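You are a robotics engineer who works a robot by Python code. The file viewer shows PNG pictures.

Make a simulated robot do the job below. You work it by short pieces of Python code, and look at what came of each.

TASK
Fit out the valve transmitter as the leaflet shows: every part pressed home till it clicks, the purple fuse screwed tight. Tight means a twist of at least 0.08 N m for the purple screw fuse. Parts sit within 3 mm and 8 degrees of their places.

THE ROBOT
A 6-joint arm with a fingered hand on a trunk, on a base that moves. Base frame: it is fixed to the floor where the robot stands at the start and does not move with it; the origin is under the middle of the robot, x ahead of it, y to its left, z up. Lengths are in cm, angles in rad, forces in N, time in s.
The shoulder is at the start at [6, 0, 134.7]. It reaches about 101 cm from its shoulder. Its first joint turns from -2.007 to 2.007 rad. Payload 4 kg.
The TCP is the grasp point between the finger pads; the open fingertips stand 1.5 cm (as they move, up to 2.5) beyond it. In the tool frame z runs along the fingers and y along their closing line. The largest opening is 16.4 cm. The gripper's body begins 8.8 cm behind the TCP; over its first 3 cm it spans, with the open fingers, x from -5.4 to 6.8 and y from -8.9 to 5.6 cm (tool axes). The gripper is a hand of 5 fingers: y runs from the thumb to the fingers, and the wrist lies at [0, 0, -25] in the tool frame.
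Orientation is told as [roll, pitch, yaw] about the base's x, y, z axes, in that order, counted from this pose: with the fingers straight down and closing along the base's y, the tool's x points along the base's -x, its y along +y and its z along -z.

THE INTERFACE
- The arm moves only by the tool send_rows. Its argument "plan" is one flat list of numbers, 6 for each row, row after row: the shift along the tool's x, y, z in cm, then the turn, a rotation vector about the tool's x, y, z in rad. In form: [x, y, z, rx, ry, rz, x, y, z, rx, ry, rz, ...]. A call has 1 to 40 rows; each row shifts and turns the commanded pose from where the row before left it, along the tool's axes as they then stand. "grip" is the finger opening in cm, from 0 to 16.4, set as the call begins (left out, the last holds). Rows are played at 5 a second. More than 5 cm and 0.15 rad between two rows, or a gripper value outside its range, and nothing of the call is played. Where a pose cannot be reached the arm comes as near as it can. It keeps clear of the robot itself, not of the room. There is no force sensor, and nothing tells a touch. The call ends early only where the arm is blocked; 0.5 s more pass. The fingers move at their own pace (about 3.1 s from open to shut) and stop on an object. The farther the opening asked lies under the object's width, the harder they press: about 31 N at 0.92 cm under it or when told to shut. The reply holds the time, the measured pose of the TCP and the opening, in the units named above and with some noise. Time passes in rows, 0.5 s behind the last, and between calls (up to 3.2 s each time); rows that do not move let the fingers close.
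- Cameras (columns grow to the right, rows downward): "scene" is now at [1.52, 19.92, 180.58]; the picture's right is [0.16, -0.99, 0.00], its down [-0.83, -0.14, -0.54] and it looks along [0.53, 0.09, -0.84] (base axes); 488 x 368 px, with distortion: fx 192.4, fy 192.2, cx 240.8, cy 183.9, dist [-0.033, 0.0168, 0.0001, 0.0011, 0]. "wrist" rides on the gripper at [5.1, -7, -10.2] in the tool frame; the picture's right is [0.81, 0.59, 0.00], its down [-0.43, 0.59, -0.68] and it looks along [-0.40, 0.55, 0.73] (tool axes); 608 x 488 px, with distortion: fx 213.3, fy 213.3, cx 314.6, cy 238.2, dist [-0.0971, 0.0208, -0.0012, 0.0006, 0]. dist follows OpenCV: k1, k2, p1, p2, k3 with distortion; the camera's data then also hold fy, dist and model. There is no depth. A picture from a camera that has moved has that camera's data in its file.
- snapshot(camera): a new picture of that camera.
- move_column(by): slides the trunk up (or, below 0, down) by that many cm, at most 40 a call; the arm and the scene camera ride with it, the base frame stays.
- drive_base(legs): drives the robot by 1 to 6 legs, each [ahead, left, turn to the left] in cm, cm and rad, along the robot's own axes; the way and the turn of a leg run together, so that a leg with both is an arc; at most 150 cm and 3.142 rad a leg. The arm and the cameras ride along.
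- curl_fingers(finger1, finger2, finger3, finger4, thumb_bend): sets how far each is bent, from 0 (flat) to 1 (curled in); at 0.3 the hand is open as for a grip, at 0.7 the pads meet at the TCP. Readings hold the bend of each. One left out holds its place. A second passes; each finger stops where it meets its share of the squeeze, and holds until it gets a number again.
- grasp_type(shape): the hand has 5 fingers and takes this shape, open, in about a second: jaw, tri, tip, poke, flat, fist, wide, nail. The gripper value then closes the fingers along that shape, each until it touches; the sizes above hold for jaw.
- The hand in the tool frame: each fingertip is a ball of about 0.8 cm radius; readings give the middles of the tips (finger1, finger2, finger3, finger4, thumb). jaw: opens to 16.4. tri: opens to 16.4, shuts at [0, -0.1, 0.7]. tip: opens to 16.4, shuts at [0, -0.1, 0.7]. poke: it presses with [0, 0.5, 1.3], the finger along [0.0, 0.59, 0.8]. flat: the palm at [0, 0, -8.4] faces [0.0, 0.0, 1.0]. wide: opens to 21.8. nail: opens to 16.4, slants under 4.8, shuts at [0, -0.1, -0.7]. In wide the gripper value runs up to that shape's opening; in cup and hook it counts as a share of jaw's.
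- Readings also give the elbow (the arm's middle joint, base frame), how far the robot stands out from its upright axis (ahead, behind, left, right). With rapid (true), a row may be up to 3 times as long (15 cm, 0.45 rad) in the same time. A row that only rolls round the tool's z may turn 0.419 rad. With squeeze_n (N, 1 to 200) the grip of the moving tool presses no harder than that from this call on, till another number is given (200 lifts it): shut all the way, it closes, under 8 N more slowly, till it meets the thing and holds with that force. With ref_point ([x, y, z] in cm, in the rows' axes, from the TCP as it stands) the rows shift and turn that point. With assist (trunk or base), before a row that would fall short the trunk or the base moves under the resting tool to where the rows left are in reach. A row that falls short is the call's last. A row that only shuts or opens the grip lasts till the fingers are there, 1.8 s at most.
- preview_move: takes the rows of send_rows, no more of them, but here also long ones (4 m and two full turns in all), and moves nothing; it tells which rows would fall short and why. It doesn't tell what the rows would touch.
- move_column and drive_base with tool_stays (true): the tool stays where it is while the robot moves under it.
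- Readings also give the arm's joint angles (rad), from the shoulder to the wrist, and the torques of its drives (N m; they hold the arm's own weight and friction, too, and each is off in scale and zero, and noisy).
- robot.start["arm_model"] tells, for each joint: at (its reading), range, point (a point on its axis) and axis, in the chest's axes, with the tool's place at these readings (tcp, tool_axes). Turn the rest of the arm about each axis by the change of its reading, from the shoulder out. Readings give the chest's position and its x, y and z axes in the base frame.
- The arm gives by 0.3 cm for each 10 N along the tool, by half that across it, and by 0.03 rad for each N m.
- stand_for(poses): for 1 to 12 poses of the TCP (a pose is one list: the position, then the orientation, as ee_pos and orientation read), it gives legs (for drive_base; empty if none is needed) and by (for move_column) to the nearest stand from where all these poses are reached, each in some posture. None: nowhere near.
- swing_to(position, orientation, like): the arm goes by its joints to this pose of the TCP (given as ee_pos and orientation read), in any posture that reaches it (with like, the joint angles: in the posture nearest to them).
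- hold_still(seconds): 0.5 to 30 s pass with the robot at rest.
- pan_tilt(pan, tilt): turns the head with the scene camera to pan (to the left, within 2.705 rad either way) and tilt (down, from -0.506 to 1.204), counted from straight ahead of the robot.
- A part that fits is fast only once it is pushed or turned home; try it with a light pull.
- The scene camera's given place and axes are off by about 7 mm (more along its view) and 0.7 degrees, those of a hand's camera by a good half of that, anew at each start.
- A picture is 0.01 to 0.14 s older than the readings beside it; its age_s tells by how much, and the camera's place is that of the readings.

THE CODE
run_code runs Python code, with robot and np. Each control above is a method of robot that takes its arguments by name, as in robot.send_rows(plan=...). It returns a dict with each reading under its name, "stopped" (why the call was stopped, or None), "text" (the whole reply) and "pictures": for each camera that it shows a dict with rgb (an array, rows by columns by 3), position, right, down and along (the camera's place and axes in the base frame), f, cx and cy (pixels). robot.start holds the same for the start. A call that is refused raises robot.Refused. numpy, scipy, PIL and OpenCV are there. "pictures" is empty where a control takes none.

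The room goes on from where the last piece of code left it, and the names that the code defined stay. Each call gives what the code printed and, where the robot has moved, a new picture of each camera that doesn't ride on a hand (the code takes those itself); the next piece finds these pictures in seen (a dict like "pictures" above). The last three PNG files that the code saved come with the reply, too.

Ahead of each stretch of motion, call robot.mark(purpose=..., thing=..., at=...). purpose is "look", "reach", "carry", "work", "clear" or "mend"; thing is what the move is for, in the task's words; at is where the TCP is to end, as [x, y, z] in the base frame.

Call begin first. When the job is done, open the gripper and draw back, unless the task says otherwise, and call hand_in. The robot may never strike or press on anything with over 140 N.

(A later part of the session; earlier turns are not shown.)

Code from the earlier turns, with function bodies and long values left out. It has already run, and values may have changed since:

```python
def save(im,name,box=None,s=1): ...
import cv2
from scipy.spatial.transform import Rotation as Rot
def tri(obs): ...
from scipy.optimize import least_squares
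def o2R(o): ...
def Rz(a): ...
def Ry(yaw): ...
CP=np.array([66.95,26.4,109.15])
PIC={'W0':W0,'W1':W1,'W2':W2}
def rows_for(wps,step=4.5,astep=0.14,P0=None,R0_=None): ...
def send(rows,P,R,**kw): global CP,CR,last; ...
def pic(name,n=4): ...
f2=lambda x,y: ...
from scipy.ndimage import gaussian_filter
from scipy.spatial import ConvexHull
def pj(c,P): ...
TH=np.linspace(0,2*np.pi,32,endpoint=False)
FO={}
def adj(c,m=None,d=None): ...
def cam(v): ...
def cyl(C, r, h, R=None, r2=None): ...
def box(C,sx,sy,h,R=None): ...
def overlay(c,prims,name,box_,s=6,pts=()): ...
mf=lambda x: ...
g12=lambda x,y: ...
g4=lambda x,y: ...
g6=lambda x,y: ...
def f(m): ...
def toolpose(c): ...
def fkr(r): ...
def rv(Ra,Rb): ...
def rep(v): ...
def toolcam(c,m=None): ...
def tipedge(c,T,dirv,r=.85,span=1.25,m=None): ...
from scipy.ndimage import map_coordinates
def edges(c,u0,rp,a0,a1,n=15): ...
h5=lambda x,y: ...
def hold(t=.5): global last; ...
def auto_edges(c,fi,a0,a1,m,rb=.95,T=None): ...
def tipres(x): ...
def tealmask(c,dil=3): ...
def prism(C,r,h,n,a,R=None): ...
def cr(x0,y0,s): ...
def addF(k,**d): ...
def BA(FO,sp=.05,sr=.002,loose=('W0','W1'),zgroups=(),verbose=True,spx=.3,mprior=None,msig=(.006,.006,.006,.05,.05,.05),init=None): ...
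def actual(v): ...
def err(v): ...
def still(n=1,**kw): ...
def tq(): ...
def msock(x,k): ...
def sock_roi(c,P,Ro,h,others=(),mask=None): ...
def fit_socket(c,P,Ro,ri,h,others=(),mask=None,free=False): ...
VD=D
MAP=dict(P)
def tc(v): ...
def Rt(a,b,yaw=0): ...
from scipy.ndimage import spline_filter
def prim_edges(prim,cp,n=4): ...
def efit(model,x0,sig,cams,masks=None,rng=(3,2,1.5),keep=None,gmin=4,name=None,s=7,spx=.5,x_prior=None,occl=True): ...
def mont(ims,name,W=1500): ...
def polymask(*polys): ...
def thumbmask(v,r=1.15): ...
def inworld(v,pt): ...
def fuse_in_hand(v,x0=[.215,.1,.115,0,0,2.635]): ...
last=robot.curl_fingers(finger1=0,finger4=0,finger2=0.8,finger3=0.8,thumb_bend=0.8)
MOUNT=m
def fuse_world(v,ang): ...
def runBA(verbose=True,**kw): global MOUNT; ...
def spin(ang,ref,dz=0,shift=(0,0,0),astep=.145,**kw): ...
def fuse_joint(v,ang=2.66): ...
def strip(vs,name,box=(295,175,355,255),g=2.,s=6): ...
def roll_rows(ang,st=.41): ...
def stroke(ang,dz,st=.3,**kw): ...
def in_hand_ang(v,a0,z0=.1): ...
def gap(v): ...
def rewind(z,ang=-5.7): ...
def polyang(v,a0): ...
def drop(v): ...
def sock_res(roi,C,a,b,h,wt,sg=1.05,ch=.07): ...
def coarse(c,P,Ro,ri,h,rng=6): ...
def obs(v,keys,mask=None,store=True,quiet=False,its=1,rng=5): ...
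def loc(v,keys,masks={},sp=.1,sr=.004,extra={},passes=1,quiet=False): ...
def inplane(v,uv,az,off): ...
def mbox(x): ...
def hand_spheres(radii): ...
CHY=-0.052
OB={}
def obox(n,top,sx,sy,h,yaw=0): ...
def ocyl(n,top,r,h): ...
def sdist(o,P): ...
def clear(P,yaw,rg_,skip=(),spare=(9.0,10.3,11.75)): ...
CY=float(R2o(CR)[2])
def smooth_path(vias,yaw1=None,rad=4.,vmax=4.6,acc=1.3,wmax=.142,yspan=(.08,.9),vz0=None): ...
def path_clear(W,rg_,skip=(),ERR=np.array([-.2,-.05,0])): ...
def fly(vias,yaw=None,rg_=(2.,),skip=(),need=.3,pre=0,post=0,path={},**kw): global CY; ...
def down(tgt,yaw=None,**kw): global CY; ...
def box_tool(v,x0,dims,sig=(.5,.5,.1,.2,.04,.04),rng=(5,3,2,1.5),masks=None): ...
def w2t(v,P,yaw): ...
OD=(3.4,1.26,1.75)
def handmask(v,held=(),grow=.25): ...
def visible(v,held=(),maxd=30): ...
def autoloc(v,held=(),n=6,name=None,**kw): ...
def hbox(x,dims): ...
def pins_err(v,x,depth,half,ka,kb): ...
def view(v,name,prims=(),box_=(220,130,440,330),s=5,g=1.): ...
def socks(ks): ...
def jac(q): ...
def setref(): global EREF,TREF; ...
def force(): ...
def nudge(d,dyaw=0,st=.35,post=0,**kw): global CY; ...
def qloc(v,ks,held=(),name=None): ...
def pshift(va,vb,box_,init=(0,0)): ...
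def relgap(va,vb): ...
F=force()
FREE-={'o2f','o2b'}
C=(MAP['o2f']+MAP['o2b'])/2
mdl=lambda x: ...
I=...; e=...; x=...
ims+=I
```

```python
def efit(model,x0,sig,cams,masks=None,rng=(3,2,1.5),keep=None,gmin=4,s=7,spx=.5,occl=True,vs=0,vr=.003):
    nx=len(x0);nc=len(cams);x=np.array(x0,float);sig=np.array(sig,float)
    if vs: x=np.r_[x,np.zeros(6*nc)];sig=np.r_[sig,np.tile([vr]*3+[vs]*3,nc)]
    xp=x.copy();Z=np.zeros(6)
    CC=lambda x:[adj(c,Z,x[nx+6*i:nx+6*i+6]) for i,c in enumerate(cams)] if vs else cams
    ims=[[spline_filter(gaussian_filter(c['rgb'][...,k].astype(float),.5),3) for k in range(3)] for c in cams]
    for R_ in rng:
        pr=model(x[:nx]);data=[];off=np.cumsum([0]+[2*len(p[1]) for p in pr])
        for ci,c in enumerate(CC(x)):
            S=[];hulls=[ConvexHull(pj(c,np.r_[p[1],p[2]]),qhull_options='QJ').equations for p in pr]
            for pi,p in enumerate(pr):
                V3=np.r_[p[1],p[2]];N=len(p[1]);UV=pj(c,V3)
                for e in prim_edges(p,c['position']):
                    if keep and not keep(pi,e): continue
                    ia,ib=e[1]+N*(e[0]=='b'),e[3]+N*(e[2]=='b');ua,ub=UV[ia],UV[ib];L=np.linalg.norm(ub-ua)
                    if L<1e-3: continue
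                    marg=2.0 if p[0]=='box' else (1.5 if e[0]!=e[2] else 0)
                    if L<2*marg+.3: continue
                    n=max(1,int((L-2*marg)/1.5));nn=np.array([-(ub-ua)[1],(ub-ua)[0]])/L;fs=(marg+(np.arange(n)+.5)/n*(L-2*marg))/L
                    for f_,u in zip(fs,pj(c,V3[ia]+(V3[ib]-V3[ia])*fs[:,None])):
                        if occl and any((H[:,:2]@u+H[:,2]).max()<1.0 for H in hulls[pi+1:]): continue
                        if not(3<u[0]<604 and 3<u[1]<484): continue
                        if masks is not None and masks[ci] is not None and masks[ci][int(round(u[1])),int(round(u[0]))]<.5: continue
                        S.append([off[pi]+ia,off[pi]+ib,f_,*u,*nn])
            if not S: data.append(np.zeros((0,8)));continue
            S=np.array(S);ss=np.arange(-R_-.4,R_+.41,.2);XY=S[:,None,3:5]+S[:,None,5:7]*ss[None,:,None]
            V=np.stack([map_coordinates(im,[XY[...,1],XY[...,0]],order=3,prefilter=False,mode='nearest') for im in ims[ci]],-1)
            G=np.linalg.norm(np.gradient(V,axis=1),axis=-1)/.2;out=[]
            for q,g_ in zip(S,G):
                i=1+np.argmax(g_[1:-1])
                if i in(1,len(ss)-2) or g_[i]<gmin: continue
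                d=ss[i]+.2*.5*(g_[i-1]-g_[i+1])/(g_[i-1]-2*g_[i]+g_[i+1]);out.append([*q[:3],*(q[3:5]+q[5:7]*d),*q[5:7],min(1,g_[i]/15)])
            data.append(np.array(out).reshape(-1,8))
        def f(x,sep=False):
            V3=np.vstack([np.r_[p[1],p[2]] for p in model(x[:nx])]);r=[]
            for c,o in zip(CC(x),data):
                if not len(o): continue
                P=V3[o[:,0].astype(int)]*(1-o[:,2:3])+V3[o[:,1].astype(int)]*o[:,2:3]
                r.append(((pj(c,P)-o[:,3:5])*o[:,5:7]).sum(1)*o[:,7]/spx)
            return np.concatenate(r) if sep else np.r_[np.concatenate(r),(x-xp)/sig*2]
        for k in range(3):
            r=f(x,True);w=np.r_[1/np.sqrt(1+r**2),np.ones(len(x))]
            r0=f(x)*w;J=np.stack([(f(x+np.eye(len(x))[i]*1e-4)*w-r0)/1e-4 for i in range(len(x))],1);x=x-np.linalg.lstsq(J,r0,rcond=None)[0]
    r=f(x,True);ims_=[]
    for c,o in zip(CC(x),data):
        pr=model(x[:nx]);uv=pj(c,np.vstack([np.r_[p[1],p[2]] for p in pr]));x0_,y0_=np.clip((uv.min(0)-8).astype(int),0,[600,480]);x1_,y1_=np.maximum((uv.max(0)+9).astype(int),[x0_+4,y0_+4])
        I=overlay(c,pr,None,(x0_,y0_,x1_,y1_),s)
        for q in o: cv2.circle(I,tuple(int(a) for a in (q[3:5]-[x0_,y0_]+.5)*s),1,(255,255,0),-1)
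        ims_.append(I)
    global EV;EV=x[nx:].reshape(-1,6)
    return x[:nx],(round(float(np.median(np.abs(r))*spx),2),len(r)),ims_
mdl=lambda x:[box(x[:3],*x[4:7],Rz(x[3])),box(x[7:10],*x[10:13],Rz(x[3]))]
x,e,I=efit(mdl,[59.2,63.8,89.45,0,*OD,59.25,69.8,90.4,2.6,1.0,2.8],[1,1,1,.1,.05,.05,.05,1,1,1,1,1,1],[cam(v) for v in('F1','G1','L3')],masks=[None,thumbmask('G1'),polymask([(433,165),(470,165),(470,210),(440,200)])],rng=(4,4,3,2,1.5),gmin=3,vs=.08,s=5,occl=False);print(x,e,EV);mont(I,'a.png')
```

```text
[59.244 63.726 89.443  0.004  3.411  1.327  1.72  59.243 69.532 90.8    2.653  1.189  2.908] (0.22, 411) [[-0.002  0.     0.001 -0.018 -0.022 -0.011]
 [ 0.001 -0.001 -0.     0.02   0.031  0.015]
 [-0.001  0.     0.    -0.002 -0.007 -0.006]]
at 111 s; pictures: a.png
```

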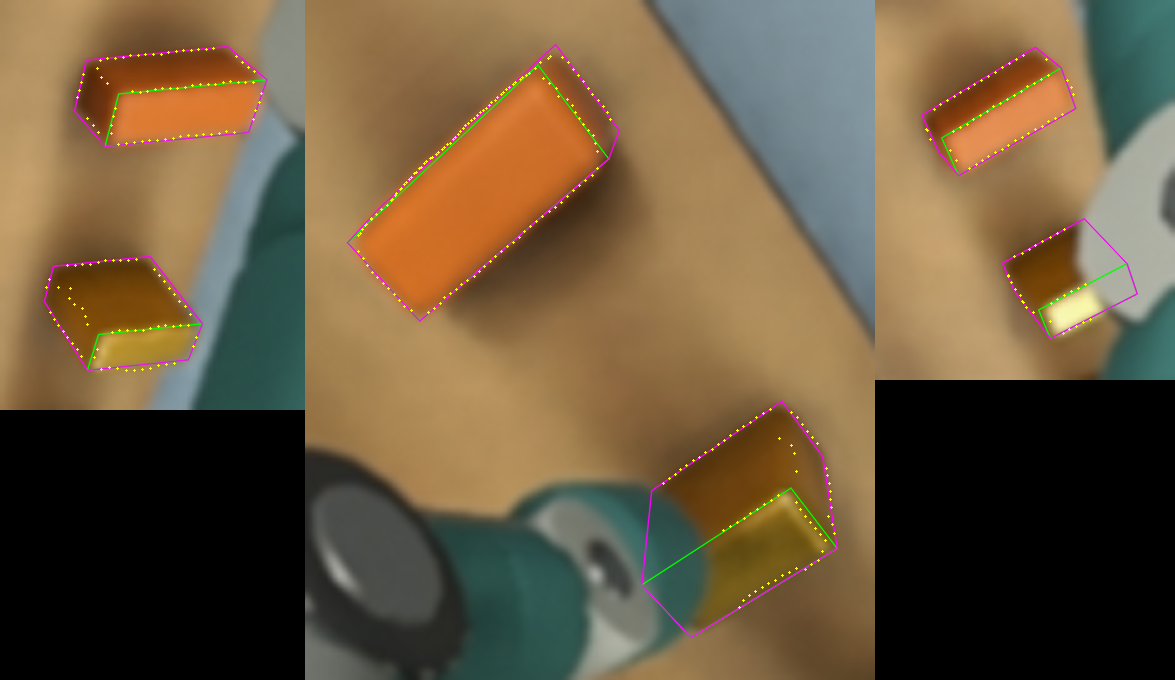

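```python
ZB=87.2;GD=(2.65,1.15,2.9);obox('g1',[59.24,69.58,90.75],*GD);obox('g2',[59.2,75.5,90.75],*GD);obox('or2',[59.24,63.73,89.45],3.5,1.35,2)
Pw=np.array([59.24,69.56,90.77]);tgt=np.array([Pw[0],Pw[1]-.02,89.9]);print([clear(tgt,0.,r,skip=['g1']) for r in(1.2,2.2)])
down(tgt-err('G1'),0.008);pic('G2');rep('G2')
x2,I=box_tool('G2',w2t('G2',Pw,.005),GD,sig=(.5,.5,.1,.2,.01,.01))
assert abs(x2[0])<.3 and abs(x2[1])<.35
r=still(2,grip=0,squeeze_n=30);print(r['fingertips'],r['bend']);pic('G3');x3,I2=box_tool('G3',x2,GD)
mont(I+I2,'a.png')
```

```text
[(0.93, 'lboard'), (0.93, 'lboard')]
t 111.9 cmd [59.262 69.754 90.113] err [-0.082 -0.024 -0.043] rot err [-0.005  0.005 -0.005] grip 3.01 
G2 cam-cmd [-0.182 -0.162 -0.024] [-0.006  0.007 -0.003] | ee-cam [ 0.1    0.138 -0.019] [ 0.001 -0.002 -0.003] | fk-cam [-0.047  0.095  0.079] [ 0.002 -0.002 -0.003]
G2 in hand [ 0.029 -0.193 -0.706  0.027 -0.007  0.006] (0.27, 87)
t 113.6 cmd [59.262 69.754 90.113] err [-0.102  0.026 -0.053] rot err [-0.003  0.005 -0.005] grip 1.33 
[[10.08, -3.3, -0.15], [0.56, 1.12, 0.64], [-0.54, 1.15, 0.62], [-10.08, -3.35, -0.12], [0.04, -1.32, 0.56]] [0.16, 0.68, 0.68, 0.16, 0.66]
G3 in hand [-0.146 -0.287 -0.61   0.053 -0.053  0.035] (0.25, 79)
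at 114 s; pictures: scene, a.png
```

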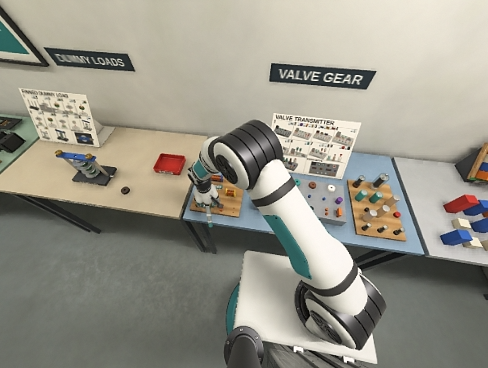

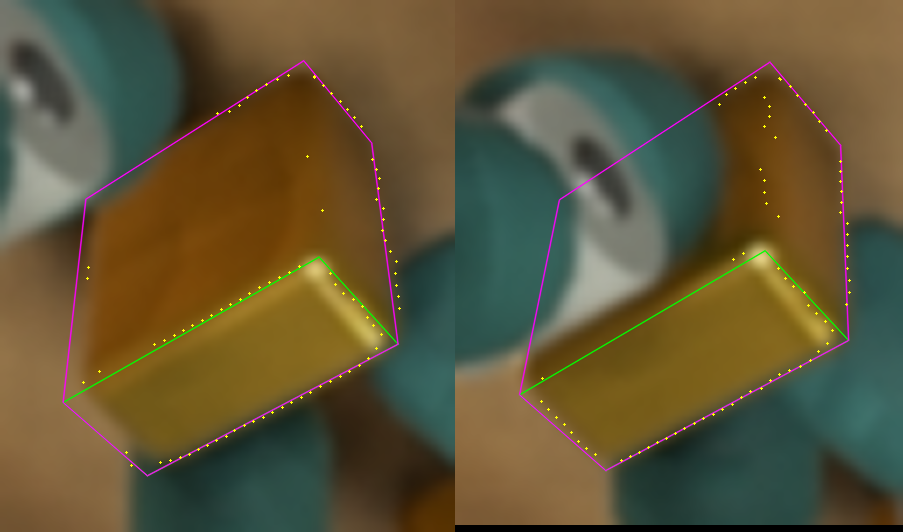

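```python
def rbox(C,sx,sy,h,r,R):
    b=box(np.array(C)-R[:,2]*r,sx-2*r,sy-2*r,h-2*r,R);return('rbox',b[1],b[2],b[3],r)
def sil_edges(prim,cp):
    t,b,nz=prim[1:4];ctr=(t.mean(0)+b.mean(0))/2;N=len(t);vis=[]
    for i in range(N):
        j=(i+1)%N;nn=np.cross(t[j]-t[i],b[i]-t[i]);m=(t[i]+t[j]+b[i]+b[j])/4
        vis.append(np.sign(nn@(m-ctr))*(nn@(cp-m))>0)
    tv=(cp-t.mean(0))@nz>0;bv=(cp-b.mean(0))@nz<0;E=[]
    for i in range(N):
        j=(i+1)%N
        if tv!=vis[i]: E.append(('t',i,'t',j))
        if bv!=vis[i]: E.append(('b',i,'b',j))
        if vis[i]!=vis[i-1]: E.append(('t',i,'b',i))
    return E
def efit(model,x0,sig,cams,masks=None,rng=(3,2,1.5),keep=None,gmin=4,s=7,spx=.5,occl=True,vs=0,vr=.003):
    nx=len(x0);nc=len(cams);x=np.array(x0,float);sig=np.array(sig,float)
    if vs: x=np.r_[x,np.zeros(6*nc)];sig=np.r_[sig,np.tile([vr]*3+[vs]*3,nc)]
    xp=x.copy();Z=np.zeros(6);rad=lambda p:p[4] if len(p)>4 else 0.
    CC=lambda x:[adj(c,Z,x[nx+6*i:nx+6*i+6]) for i,c in enumerate(cams)] if vs else cams
    ims=[[spline_filter(gaussian_filter(c['rgb'][...,k].astype(float),.5),3) for k in range(3)] for c in cams]
    for R_ in rng:
        pr=model(x[:nx]);data=[];off=np.cumsum([0]+[2*len(p[1]) for p in pr])
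        for ci,c in enumerate(CC(x)):
            S=[];hulls=[(ConvexHull(pj(c,np.r_[p[1],p[2]]),qhull_options='QJ').equations,rad(p)*213/np.linalg.norm(p[1][0]-c['position'])) for p in pr]
            for pi,p in enumerate(pr):
                V3=np.r_[p[1],p[2]];N=len(p[1]);UV=pj(c,V3)
                for e in (sil_edges(p,c['position']) if p[0] in('rbox','sil') else prim_edges(p[:4],c['position'])):
                    if keep and not keep(pi,e): continue
                    ia,ib=e[1]+N*(e[0]=='b'),e[3]+N*(e[2]=='b');ua,ub=UV[ia],UV[ib];L=np.linalg.norm(ub-ua)
                    if L<1e-3: continue
                    marg=2.0 if p[0]=='box' else (.3 if p[0]=='rbox' and N==4 else 1.5 if e[0]!=e[2] else 0)
                    if L<2*marg+.3: continue
                    n=max(1,int((L-2*marg)/1.5));nn=np.array([-(ub-ua)[1],(ub-ua)[0]])/L;fs=(marg+(np.arange(n)+.5)/n*(L-2*marg))/L
                    if nn@(ua-UV.mean(0))<0: nn=-nn
                    Ps=V3[ia]+(V3[ib]-V3[ia])*fs[:,None];a3=np.cross(V3[ib]-V3[ia],Ps[0]-c['position']);a3/=np.linalg.norm(a3);Us=pj(c,Ps);scs=np.abs((pj(c,Ps+a3*.05)-Us)@nn)/.05
                    for f_,u,sc in zip(fs,Us,scs):
                        u=u+nn*sc*rad(p)
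                        if occl and any((H[:,:2]@u+H[:,2]).max()<1.0+rr for H,rr in hulls[pi+1:]): continue
                        if not(3<u[0]<604 and 3<u[1]<484): continue
                        if masks is not None and masks[ci] is not None and masks[ci][int(round(u[1])),int(round(u[0]))]<.5: continue
                        S.append([off[pi]+ia,off[pi]+ib,f_,*u,*nn,pi,sc])
            if not S: data.append(np.zeros((0,10)));continue
            S=np.array(S);ss=np.arange(-R_-.4,R_+.41,.2);XY=S[:,None,3:5]+S[:,None,5:7]*ss[None,:,None]
            V=np.stack([map_coordinates(im,[XY[...,1],XY[...,0]],order=3,prefilter=False,mode='nearest') for im in ims[ci]],-1)
            G=np.linalg.norm(np.gradient(V,axis=1),axis=-1)/.2;out=[]
            for q,g_ in zip(S,G):
                i=1+np.argmax(g_[1:-1])
                if i in(1,len(ss)-2) or g_[i]<gmin: continue
                d=ss[i]+.2*.5*(g_[i-1]-g_[i+1])/(g_[i-1]-2*g_[i]+g_[i+1]);out.append([*q[:3],*(q[3:5]+q[5:7]*d),*q[5:7],min(1,g_[i]/15),q[7],q[8]])
            data.append(np.array(out).reshape(-1,10))
        def f(x,sep=False):
            pr=model(x[:nx]);V3=np.vstack([np.r_[p[1],p[2]] for p in pr]);RR=np.array([rad(p) for p in pr]);r=[]
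            for c,o in zip(CC(x),data):
                if not len(o): continue
                P=V3[o[:,0].astype(int)]*(1-o[:,2:3])+V3[o[:,1].astype(int)]*o[:,2:3]
                r.append((((pj(c,P)-o[:,3:5])*o[:,5:7]).sum(1)+RR[o[:,8].astype(int)]*o[:,9])*o[:,7]/spx)
            return np.concatenate(r) if sep else np.r_[np.concatenate(r),(x-xp)/sig*2]
        for k in range(3):
            r=f(x,True);w=np.r_[1/np.sqrt(1+r**2),np.ones(len(x))]
            r0=f(x)*w;J=np.stack([(f(x+np.eye(len(x))[i]*1e-4)*w-r0)/1e-4 for i in range(len(x))],1);x=x-np.linalg.lstsq(J,r0,rcond=None)[0]
    r=f(x,True);ims_=[]
    for c,o in zip(CC(x),data):
        pr=model(x[:nx]);uv=pj(c,np.vstack([np.r_[p[1],p[2]] for p in pr]));x0_,y0_=np.clip((uv.min(0)-11).astype(int),0,[600,480]);x1_,y1_=np.maximum((uv.max(0)+12).astype(int),[x0_+4,y0_+4])
        I=overlay(c,[p[:4] for p in pr if not rad(p)],None,(x0_,y0_,x1_,y1_),s)
        for p in pr:
            if rad(p):
                uv=pj(c,np.r_[p[1],p[2]]);rp=rad(p)*213/np.linalg.norm(p[1].mean(0)-c['position']);Q=(uv[:,None]+rp*np.c_[np.cos(TH),np.sin(TH)]).reshape(-1,2)
                cv2.polylines(I,[cv2.convexHull(np.round(((Q-[x0_,y0_]+.5)*s-.5)*16).astype(np.int32))],True,(255,0,255),1,cv2.LINE_AA,4)
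        for q in o: cv2.circle(I,tuple(int(a) for a in (q[3:5]-[x0_,y0_]+.5)*s),1,(255,255,0),-1)
        ims_.append(I)
    global EV;EV=x[nx:].reshape(-1,6)
    return x[:nx],(round(float(np.median(np.abs(r))*spx),2),len(r)),ims_
robot.mark(purpose='carry',thing='gold part (first)',at=[64.3,40.7,95.1])
del OB['g1'];HELD=np.array([[sx,0,z,.75] for sx in(-.7,.7) for z in(0,1,2,2.5)])
C=(MAP['w1f']+MAP['w1b'])/2;yaw=-.052
tgt=C+[0,0,2.15+4.2]+[.2,.15,0]
fly([CP+[0,0,9.5],[tgt[0]-1,tgt[1]+5,99.8],tgt],yaw,rg_=(1.3,),skip=['lboard']);pic('G4');print(last['fingertips']);rep('G4')
save(PIC['G4']['rgb'],'b.png',(200,90,450,330),5)
```

```text
rows 13 clearance (1.51, 'rcoil', 0)
t 116.5 cmd [64.491 40.885 99.328] err [-0.191 -0.165  0.062] rot err [-0.001  0.007  0.   ] grip 1.33 
[[8.93, -2.92, 0.49], [0.56, 1.12, 0.64], [-0.54, 1.15, 0.62], [-8.96, -2.93, 0.59], [0.04, -1.32, 0.56]]
G4 cam-cmd [-0.161 -0.167 -0.018] [-0.002  0.007  0.004] | ee-cam [-0.03   0.002  0.08 ] [ 0.001 -0.    -0.004] | fk-cam [-0.196 -0.027  0.143] [ 0.001 -0.002 -0.003]
at 117 s; pictures: scene, b.png
```

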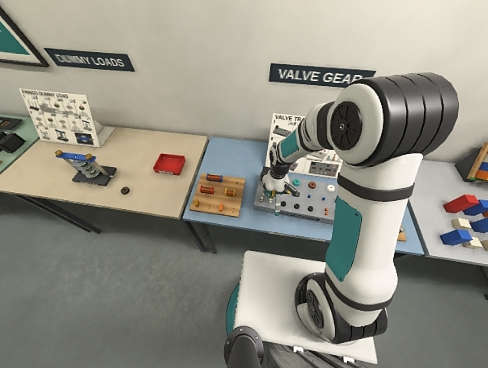

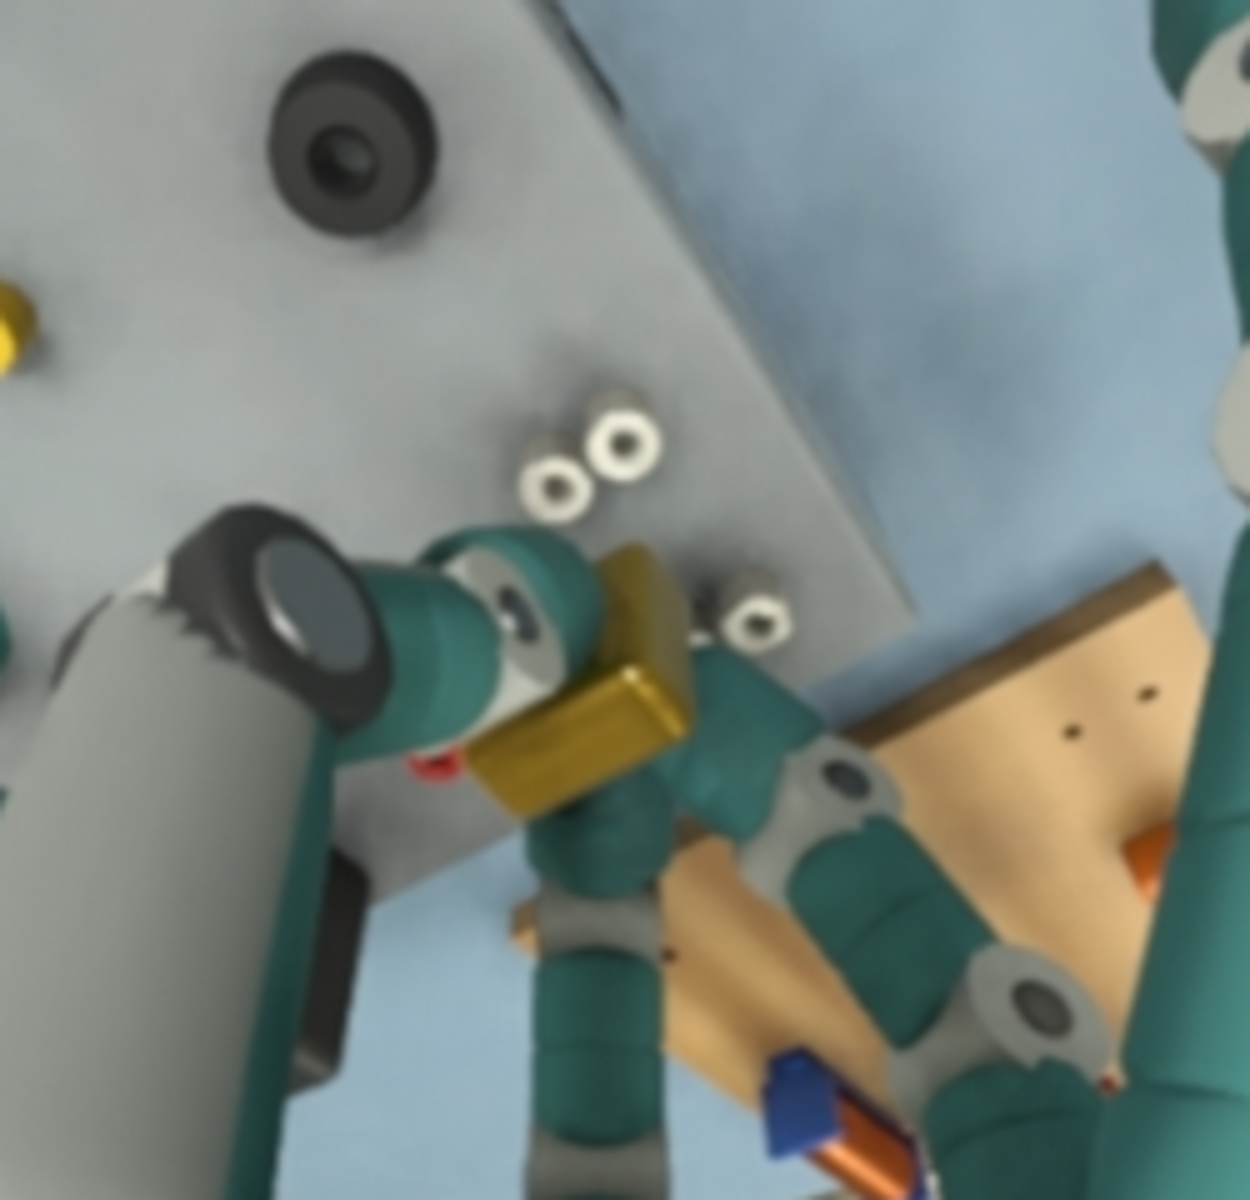

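```python
mdl=lambda x:[rbox(x[:3],*x[4:8],Rz(x[3])),rbox(x[8:11],*x[11:15],Rz(x[3]))]
x,e,I=efit(mdl,[59.24,63.73,89.5,0,3.5,1.4,1.9,.2,59.24,69.55,90.8,2.6,1.2,3.0,.15],[1,1,1,.1,1,1,1,.1,1,1,1,1,1,1,.1],[cam(v) for v in('F1','G1','L3','G2')],masks=[None,thumbmask('G1'),polymask([(433,165),(470,165),(470,210),(440,200)]),thumbmask('G2')*polymask([(0,0),(608,0),(608,170),(0,170)])],rng=(3,3,2,1.5),gmin=3,vs=.08,s=4,occl=False);print(x,e);mont(I[:3],'a.png')
ORD=tuple(x[4:8]);GRD=tuple(x[11:15]);XG=x
def hrb(x,D): return rbox(x[:3],*D,Rt(x[4],x[5],x[3]))
def rb_tool(v,x0,D,sig=(.5,.5,.1,.2,.03,.03),rng=(4,3,2,1.5),masks=None,gmin=4):
    x,e,I=efit(lambda x:[hrb(x,D)],x0,sig,[tc(v)],masks=[thumbmask(v)] if masks is None else masks,rng=rng,gmin=gmin);print(v,'in hand',x,e);return x,I
x0=w2t('G2',x[8:11],x[3]);print(x0)
x2,I=rb_tool('G2',x0,GRD,sig=(.5,.5,.1,.2,.01,.01),gmin=3);x3,I2=rb_tool('G3',x2,GRD,gmin=3);x4,I3=rb_tool('G4',x2,GRD);mont(I+I2+I3,'b.png')
```

```text
[59.227 63.775 89.31   0.004  3.554  1.374  1.938  0.255 59.172 69.73  90.554  2.667  1.268  3.13   0.166] (0.14, 364)
[-0.09   0.134 -0.466 -0.001  0.     0.   ]
G2 in hand [-0.029  0.097 -0.421  0.011 -0.001 -0.004] (0.13, 70)
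G3 in hand [-0.17  -0.111 -0.445  0.025 -0.039  0.009] (0.26, 56)
G4 in hand [-0.205 -0.113 -0.437  0.015 -0.044  0.004] (0.21, 56)
at 117 s; pictures: a.png, b.png
```

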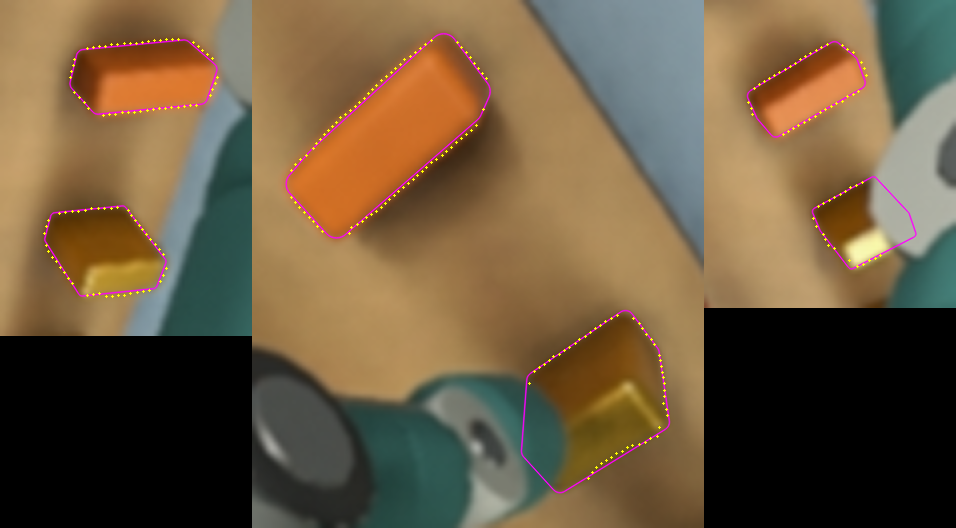

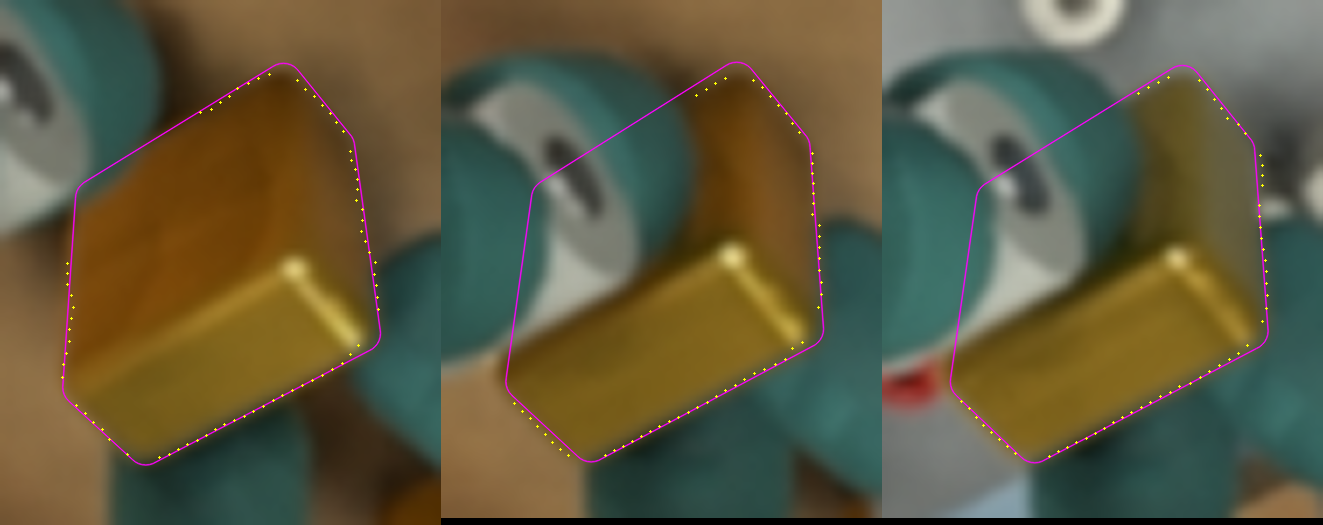

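```python
CT=np.zeros(3)
def Rcmd(y,t): return Rot.from_rotvec(t).as_matrix()@Ry(y)
def nudge(d,dyaw=0,st=.35,post=0,dtilt=np.zeros(3),nl=2,ease=False,**kw):
    global CY,CT
    d=np.array(d,float);n=max(1,int(np.ceil(abs(d[2])/st)));W=[];w=np.ones(n)
    if ease: w=np.r_[w,.45];n+=1
    s_=np.cumsum(w)/w.sum()
    for i in range(1,n+1):
        k=min(1,i/min(n,nl));W.append((CP+[d[0]*k,d[1]*k,d[2]*s_[i-1]],Rcmd(CY+dyaw*k,CT+dtilt*k),4.99))
    W+=[W[-1]]*post
    rows,P,R=rows_for(W,astep=.1499);r=send(rows,P,R,**kw);CY+=dyaw;CT=CT+dtilt;return r
def fly(vias,yaw=None,rg_=(2.,),skip=(),need=.3,pre=0,post=0,path={},tilt=np.zeros(3),dry=False,**kw):
    global CY,CT
    W=smooth_path(vias,yaw,**path);cl=path_clear(W,rg_,skip);print('rows',len(W),'clearance',cl)
    if dry: return W
    assert cl[0]>=need,'too close'
    n=len(W);W=[(p,y,CT+(tilt-CT)*np.clip((i/(n-1)-.25)/.5,0,1)) for i,(p,y) in enumerate(W)]
    W=[(CP.copy(),CY,CT)]*pre+W+[W[-1]]*post
    while W:
        part,W=W[:40],W[40:]
        rows,P,R=rows_for([(p,Rcmd(y,t),4.99) for p,y,t in part],astep=.1499);r=send(rows,P,R,**kw);CY=part[-1][1];CT=part[-1][2];kw={}
        assert not r['stopped']
    return r
def align(v,x,depth,S,yawS=None,tiltgain=1.):
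    """x: part pose in tool (top centre,yaw,tilts). returns TCP shift, dyaw, dtilt that put the part's foot (depth below its top) plumb on S"""
    p,R=actual(v);Rp=R@Rt(x[4],x[5],x[3]);up=Rp[:,2];dt=np.cross(up,[0,0,1.])*tiltgain;dy=0
    if yawS is not None: dy=(yawS-np.arctan2(Rp[1,0],Rp[0,0])+np.pi/2)%np.pi-np.pi/2
    foot=R@x[:3]-up*depth;foot=Rot.from_rotvec(dt).as_matrix()@Rz(dy)@foot;d=np.array(S)-p-foot
    print('to go',d,'dyaw',round(dy,4),'dtilt',np.round(dt,3));return d,dy,dt
def pair(a,b):
    d=MAP[b]-MAP[a];return (MAP[a]+MAP[b])/2,np.arctan2(d[1],d[0])
qloc('G4',['w1f','w1b','w2f','k3'],[],name='c.png')
S,_=pair('w1f','w1b');d,dy,dt=align('G4',x4,GRD[2],S,CHY)
nudge(d+[0,0,1.45],dy,st=1.2,dtilt=dt,ease=True);setref();pic('G5');rep('G5')
x5,I=rb_tool('G5',x4,GRD,sig=(.1,.1,.03,.03,.01,.01),rng=(2,1.5));print(visible('G5',[hrb(x5,GRD)]))
view('G5','a.png',socks(['w1f','w1b','k3','w2f']),box_=(200,60,450,310),s=5);mont(I,'b.png')
```

```text
loc G4 [ 0.003 -0.    -0.004] [0.002 0.113 0.006] res px [ 0.   0.2 -0.   0.1 -0.1 -0.2  0.1 -0.2]
to go [-0.268  0.007 -3.667] dyaw -0.0153 dtilt [-0.045 -0.009  0.   ]
t 117.4 cmd [64.223 40.892 97.111] err [-0.133 -0.192 -0.021] rot err [-0.004  0.    -0.002] grip 1.34 
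G5 cam-cmd [-0.316 -0.293  0.013] [-0.004 -0.001 -0.   ] | ee-cam [ 0.183  0.102 -0.035] [ 0.001  0.001 -0.002] | fk-cam [-0.087  0.16   0.052] [ 0.003 -0.001  0.   ]
G5 in hand [-0.209 -0.14  -0.439  0.018 -0.047  0.005] (0.19, 57)
['k3', 'k2', 'y2', 'y1', 'r2', 'b2', 't1']
at 117 s; pictures: scene, c.png, a.png, b.png
```

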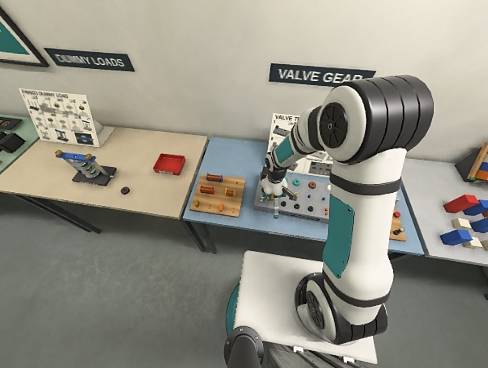

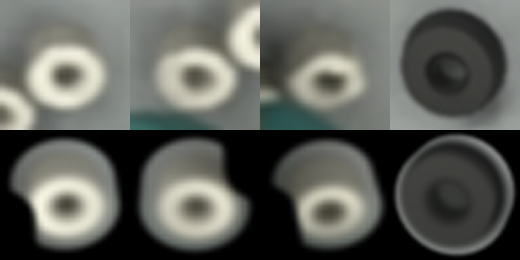

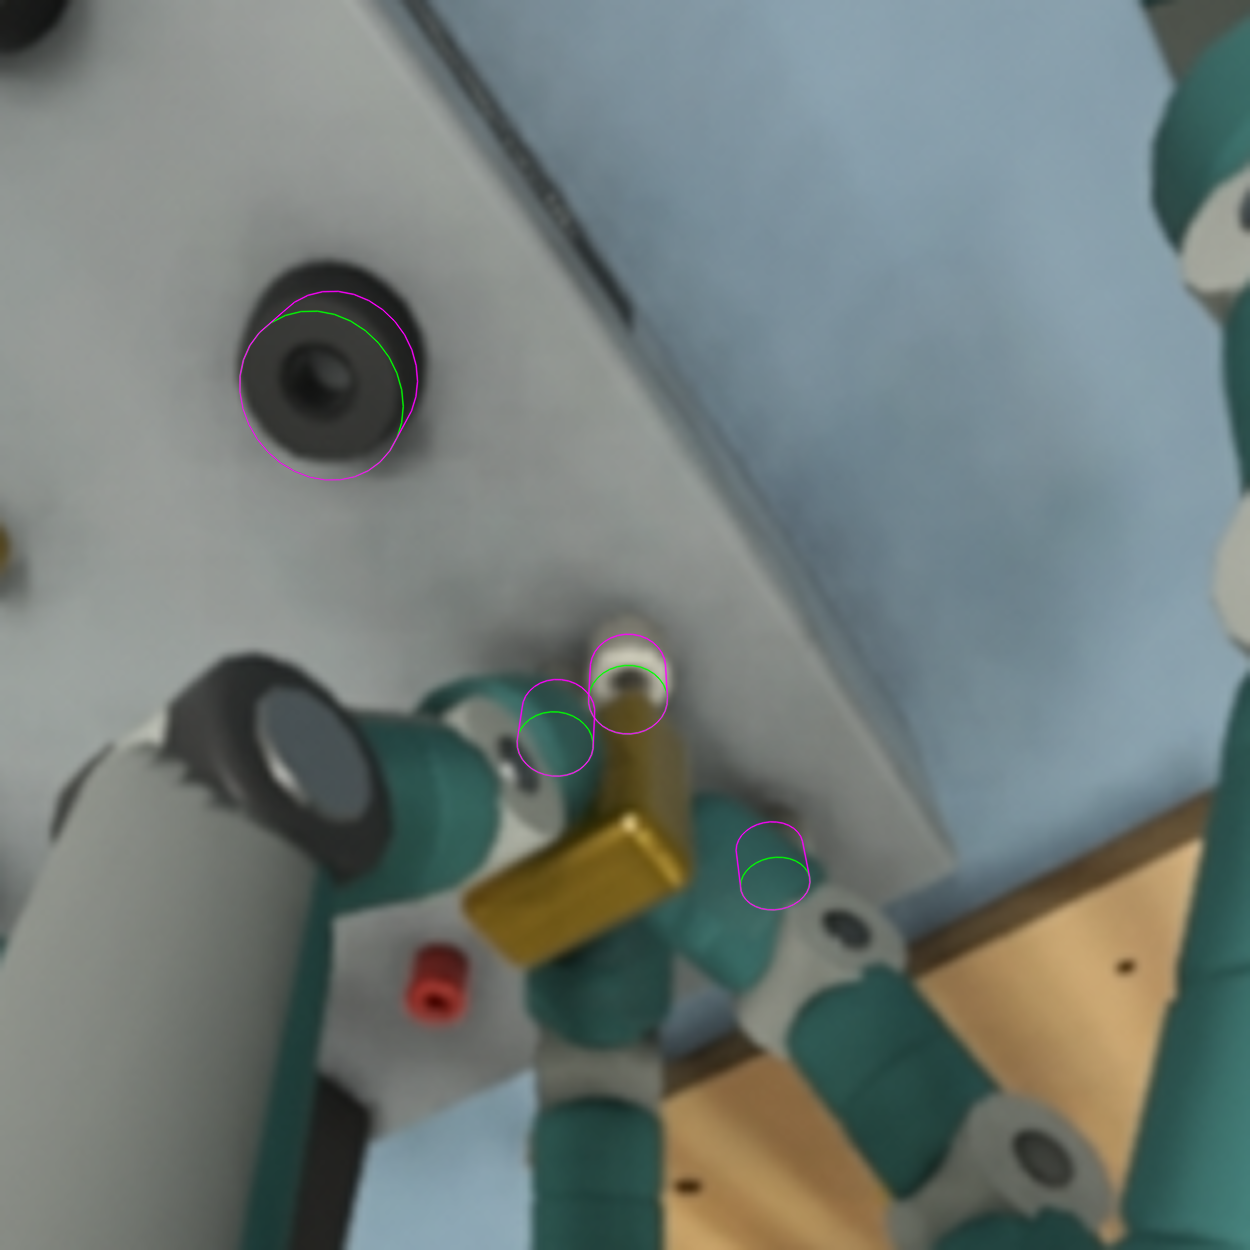

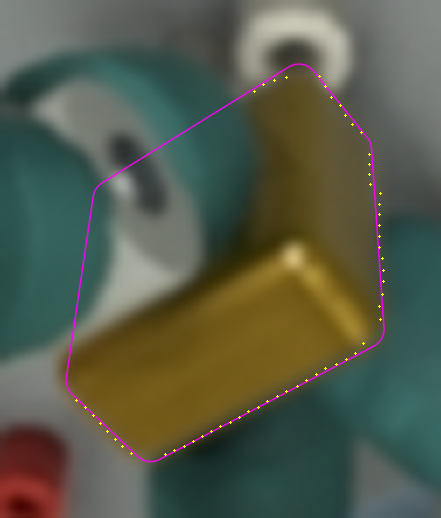

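```python
def prior_d(v):
    c=PIC[v];p,R=toolpose(c);r=c['r']
    if not r or 'ee_pos' not in r: return np.zeros(6)
    pf,Rf=fkr(r);dp=((np.array(r['ee_pos'])-p)+(pf-p-np.array([-.1,-.07,.06]))*.6)/2.6;dr=rv(o2R(r['orientation']),R)*.4
    return np.r_[dr,dp-np.cross(dr,p-c['position'])]
def loc(v,keys,masks={},sp=.08,sr=.004,extra={},quiet=False):
    d0=prior_d(v);VD[v]=d0.copy();rs=[]
    for k in keys:
        rp=213/np.linalg.norm(MAP[k]-PIC[v]['position']);rs+=obs(v,[k],mask=masks.get(k),quiet=True,rng=int(np.ceil(rp*.35)))
    U=np.array([FO[k][v] for k in keys]+[u for k,u in extra.items()]);P=np.array([MAP[k] for k in keys]+[MAP[k] for k in extra])
    f=lambda d:np.r_[(pj(adj(PIC[v],MOUNT,d),P)-U).ravel()/.3,(d-d0)[:3]/sr,(d-d0)[3:]/sp]
    s_=least_squares(f,VD[v],loss='soft_l1',f_scale=1.5);VD[v]=s_.x
    if not quiet: print('loc',v,keys,np.round(s_.x[:3],4),s_.x[3:],'prior',d0[3:],'res px',np.round(f(s_.x)[:-6]*.3,1))
    return rs
_pic=pic
def pic(name,n=4):
    c=_pic(name,n);VD[name]=prior_d(name);return c
qloc('G5',['k3','r2','w1f'],[hrb(x5,GRD)],name='c.png');d,dy,dt=align('G5',x5,GRD[2],S,CHY)
view('G5','a.png',socks(['w1f','w1b','k3','w2f','r2']),box_=(230,90,420,290),s=5)
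```

```text
loc G5 ['k3', 'r2', 'w1f'] [ 0.002 -0.004 -0.001] [ 0.087  0.129 -0.02 ] prior [ 0.071  0.094 -0.016] res px [ 0.1  0.3 -0.2  0.4  0.  -3.5]
to go [ 0.048  0.12  -1.482] dyaw -0.0019 dtilt [-0.     0.012  0.   ]
at 117 s; pictures: c.png, a.png
```

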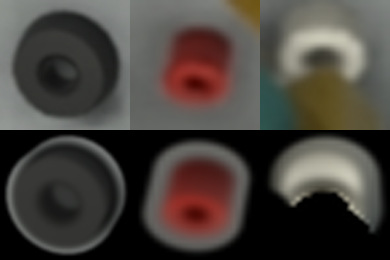

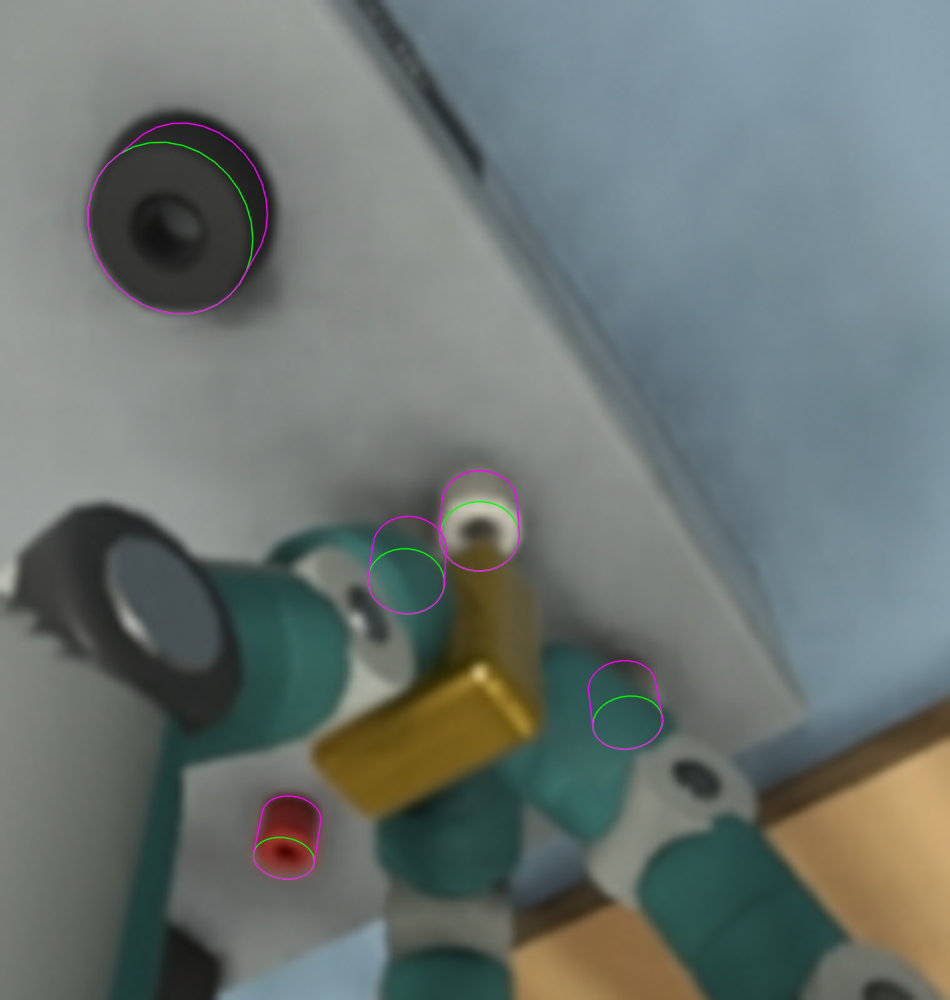

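```python
FO['w1f'].pop('G5');qloc('G5',['k3','r2'],[hrb(x5,GRD)]);d,dy,dt=align('G5',x5,GRD[2],S,CHY,0)
robot.mark(purpose='work',thing='gold part (first)',at=[64.3,40.7,95.6])
nudge(d+[0,0,.2],dy,st=.35);F=force();pic('G6');print(last['fingertips'])
x6,I=rb_tool('G6',x5,GRD,sig=(.1,.1,.05,.03,.02,.02),rng=(2,1.5));qloc('G6',['k3','r2'],[hrb(x6,GRD)]);d,dy,dt=align('G6',x6,GRD[2],S,CHY,0)
strip(['G5','G6'],'c.png',box=(280,170,360,265),g=1.4,s=7)
```

```text
loc G5 ['k3', 'r2'] [ 0.003 -0.003 -0.002] [0.108 0.138 0.023] prior [ 0.071  0.094 -0.016] res px [ 0.1  0.  -0.1  0.1]
to go [ 0.009  0.109 -1.523] dyaw -0.0002 dtilt [-0.  0.  0.]
t 118.6 cmd [64.232 41.    95.789] err [-0.172 -0.21  -0.049] rot err [-0.003  0.002 -0.002] grip 1.33 
  force on hand [-0.  -0.1  0.9] lag [-0.039 -0.019 -0.027] tq [0.08, -16.5, -0.27, -4.64, -0.08, -0.08, 0.36]
[[8.93, -2.92, 0.49], [0.61, 1.03, 0.6], [-0.65, 0.97, 0.58], [-8.96, -2.93, 0.59], [0.04, -1.32, 0.56]]
G6 in hand [-0.215 -0.157 -0.457  0.029 -0.045  0.013] (0.18, 57)
loc G6 ['k3', 'r2'] [ 0.004 -0.004 -0.003] [0.013 0.039 0.093] prior [-0.015 -0.001  0.026] res px [ 0.1 -0.  -0.1  0.1]
to go [-0.027 -0.032 -0.209] dyaw -0.011 dtilt [-0.  0.  0.]
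at 119 s; pictures: scene, c.png
```

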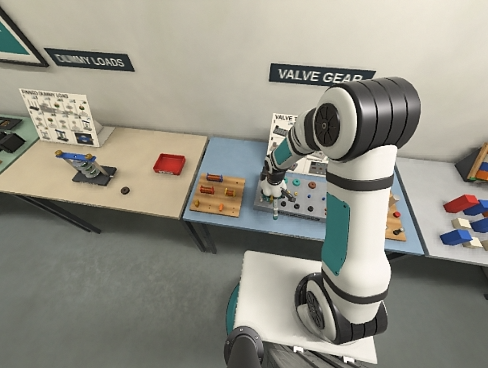

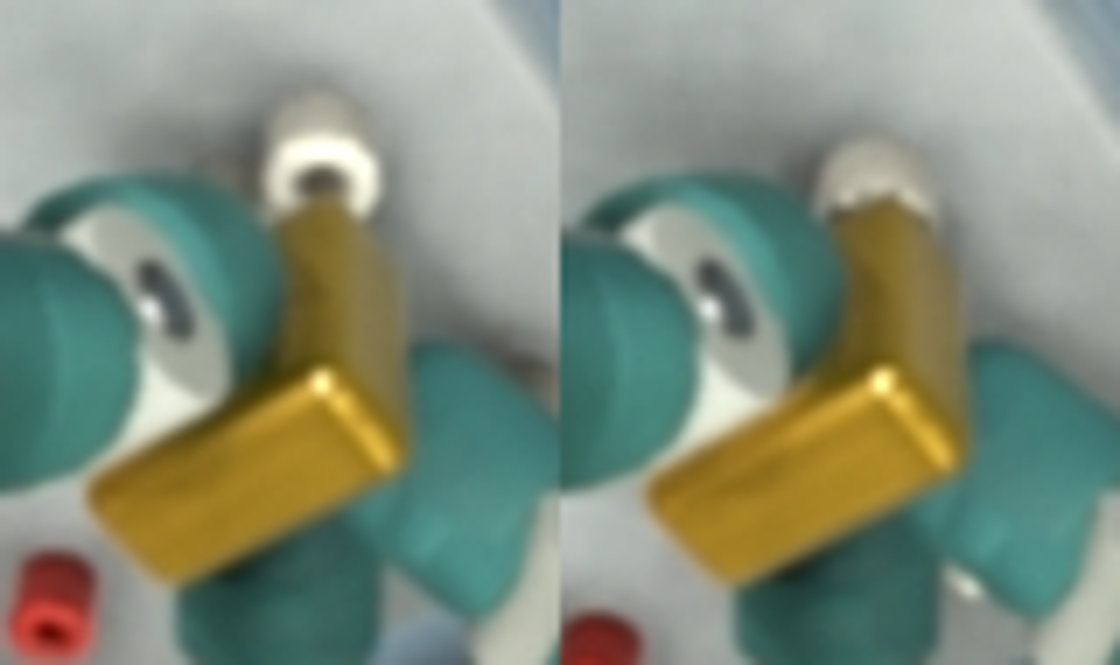

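```python
def gapshift(va,vb,bs,bp,ppc=8.0):
    s_=pshift(va,vb,bs);p_=pshift(va,vb,bp);g=(p_[1]-s_[1])/ppc;print('  ',va,'->',vb,'socket',s_,'part',p_,'rise',round(g,3));return g
def press_pull(n,togo,bs,bp,extra=.85,pull=3.0,lat=(0,0),kk=.0437):
    nudge([lat[0],lat[1],togo-extra],st=.3,post=1);F=force();pic(n+'p')
    nudge([0,0,kk*(F[2]+pull)],st=.4,post=1);F2=force();pic(n+'q');g=gapshift(n+'p',n+'q',bs,bp);print(last['fingertips']);return F,F2,g
BS=(314,184,338,197);BP=(288,232,312,258)
F,F2,g=press_pull('G7',-.21,BS,BP);gapshift('G6','G7p',BS,BP)
strip(['G6','G7p','G7q'],'c.png',box=(285,175,350,260),g=1.4,s=7)
```

```text
t 120.0 cmd [64.232 41.    94.729] err [-0.052 -0.1    0.631] rot err [-0.004 -0.004  0.   ] grip 1.43 
  force on hand [-0.5 -0.3 18.3] lag [0.081 0.091 0.653] tq [0.3, -9.36, -0.3, -1.29, 0.04, -0.27, 0.25]
t 121.0 cmd [64.232 41.    95.659] err [-0.072 -0.1    0.091] rot err [-0.004  0.    -0.001] grip 1.42 
  force on hand [ 1.1 -1.   0.9] lag [0.061 0.091 0.113] tq [0.21, -15.81, -0.41, -4.56, 0.15, 0.12, 0.2]
   G7p -> G7q socket [-0.387  0.221] part [0.869 0.102] rise -0.015
[[8.93, -2.92, 0.49], [0.6, 1.12, 0.54], [-0.6, 1.01, 0.6], [-8.96, -2.93, 0.59], [0.04, -1.32, 0.56]]
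   G6 -> G7p socket [0.741 1.17 ] part [-0.367  0.623] rise -0.068
at 121 s; pictures: scene, c.png
```

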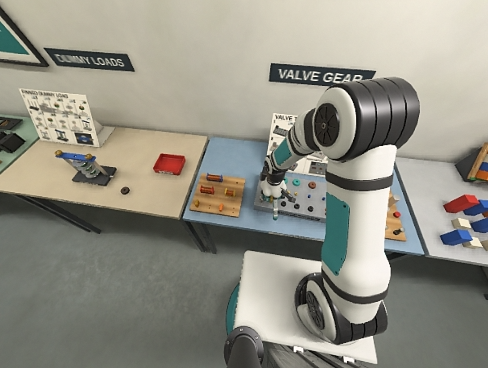

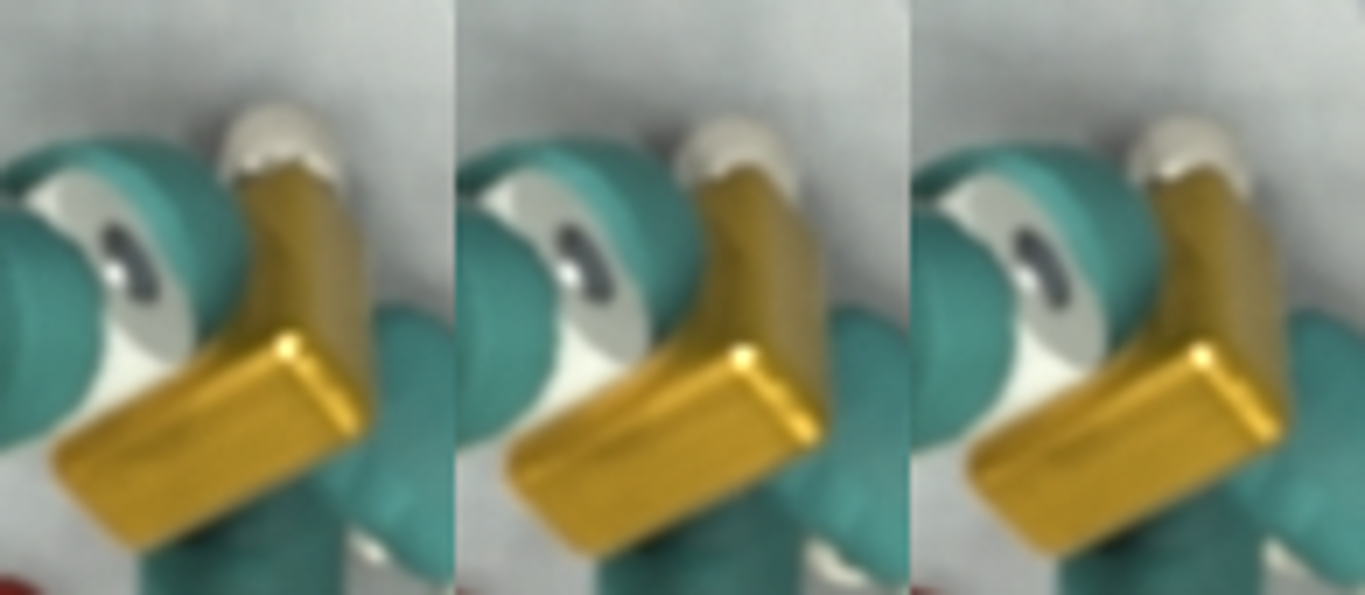

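```python
def pull_more(n,F2,bs,bp,target=-2.6,maxn=3):
    g=0
    for i in range(maxn):
        if F2[2]<=target: break
        nudge([0,0,float(np.clip(.033*(F2[2]+3.3),.05,.16))],post=1);F2=force();pic(n+'r');g=gapshift(n+'q',n+'r',bs,bp)
        if g>.07: break
    return F2,g
F2,g=pull_more('G7',F2,BS,BP)
```

```text
t 121.4 cmd [64.232 41.    95.797] err [-0.152 -0.1   -0.007] rot err [-0.004  0.    -0.001] grip 1.42 
  force on hand [ 1.  -0.9 -0.7] lag [-0.019  0.091  0.014] tq [-0.28, -16.72, -0.08, -4.72, 0.06, 0.1, 0.21]
   G7q -> G7r socket [-0.279 -0.556] part [ 0.003 -0.041] rise 0.064
t 122.0 cmd [64.232 41.    95.883] err [-0.012 -0.16   0.097] rot err [-0.003  0.001 -0.001] grip 1.42 
  force on hand [ 1.1 -0.8 -1.2] lag [0.121 0.031 0.119] tq [-0.29, -17.11, 0.01, -4.64, 0.05, 0.11, 0.27]
   G7q -> G7r socket [-0.159 -0.8  ] part [ 0.064 -0.1  ] rise 0.087
at 122 s; pictures: scene
```

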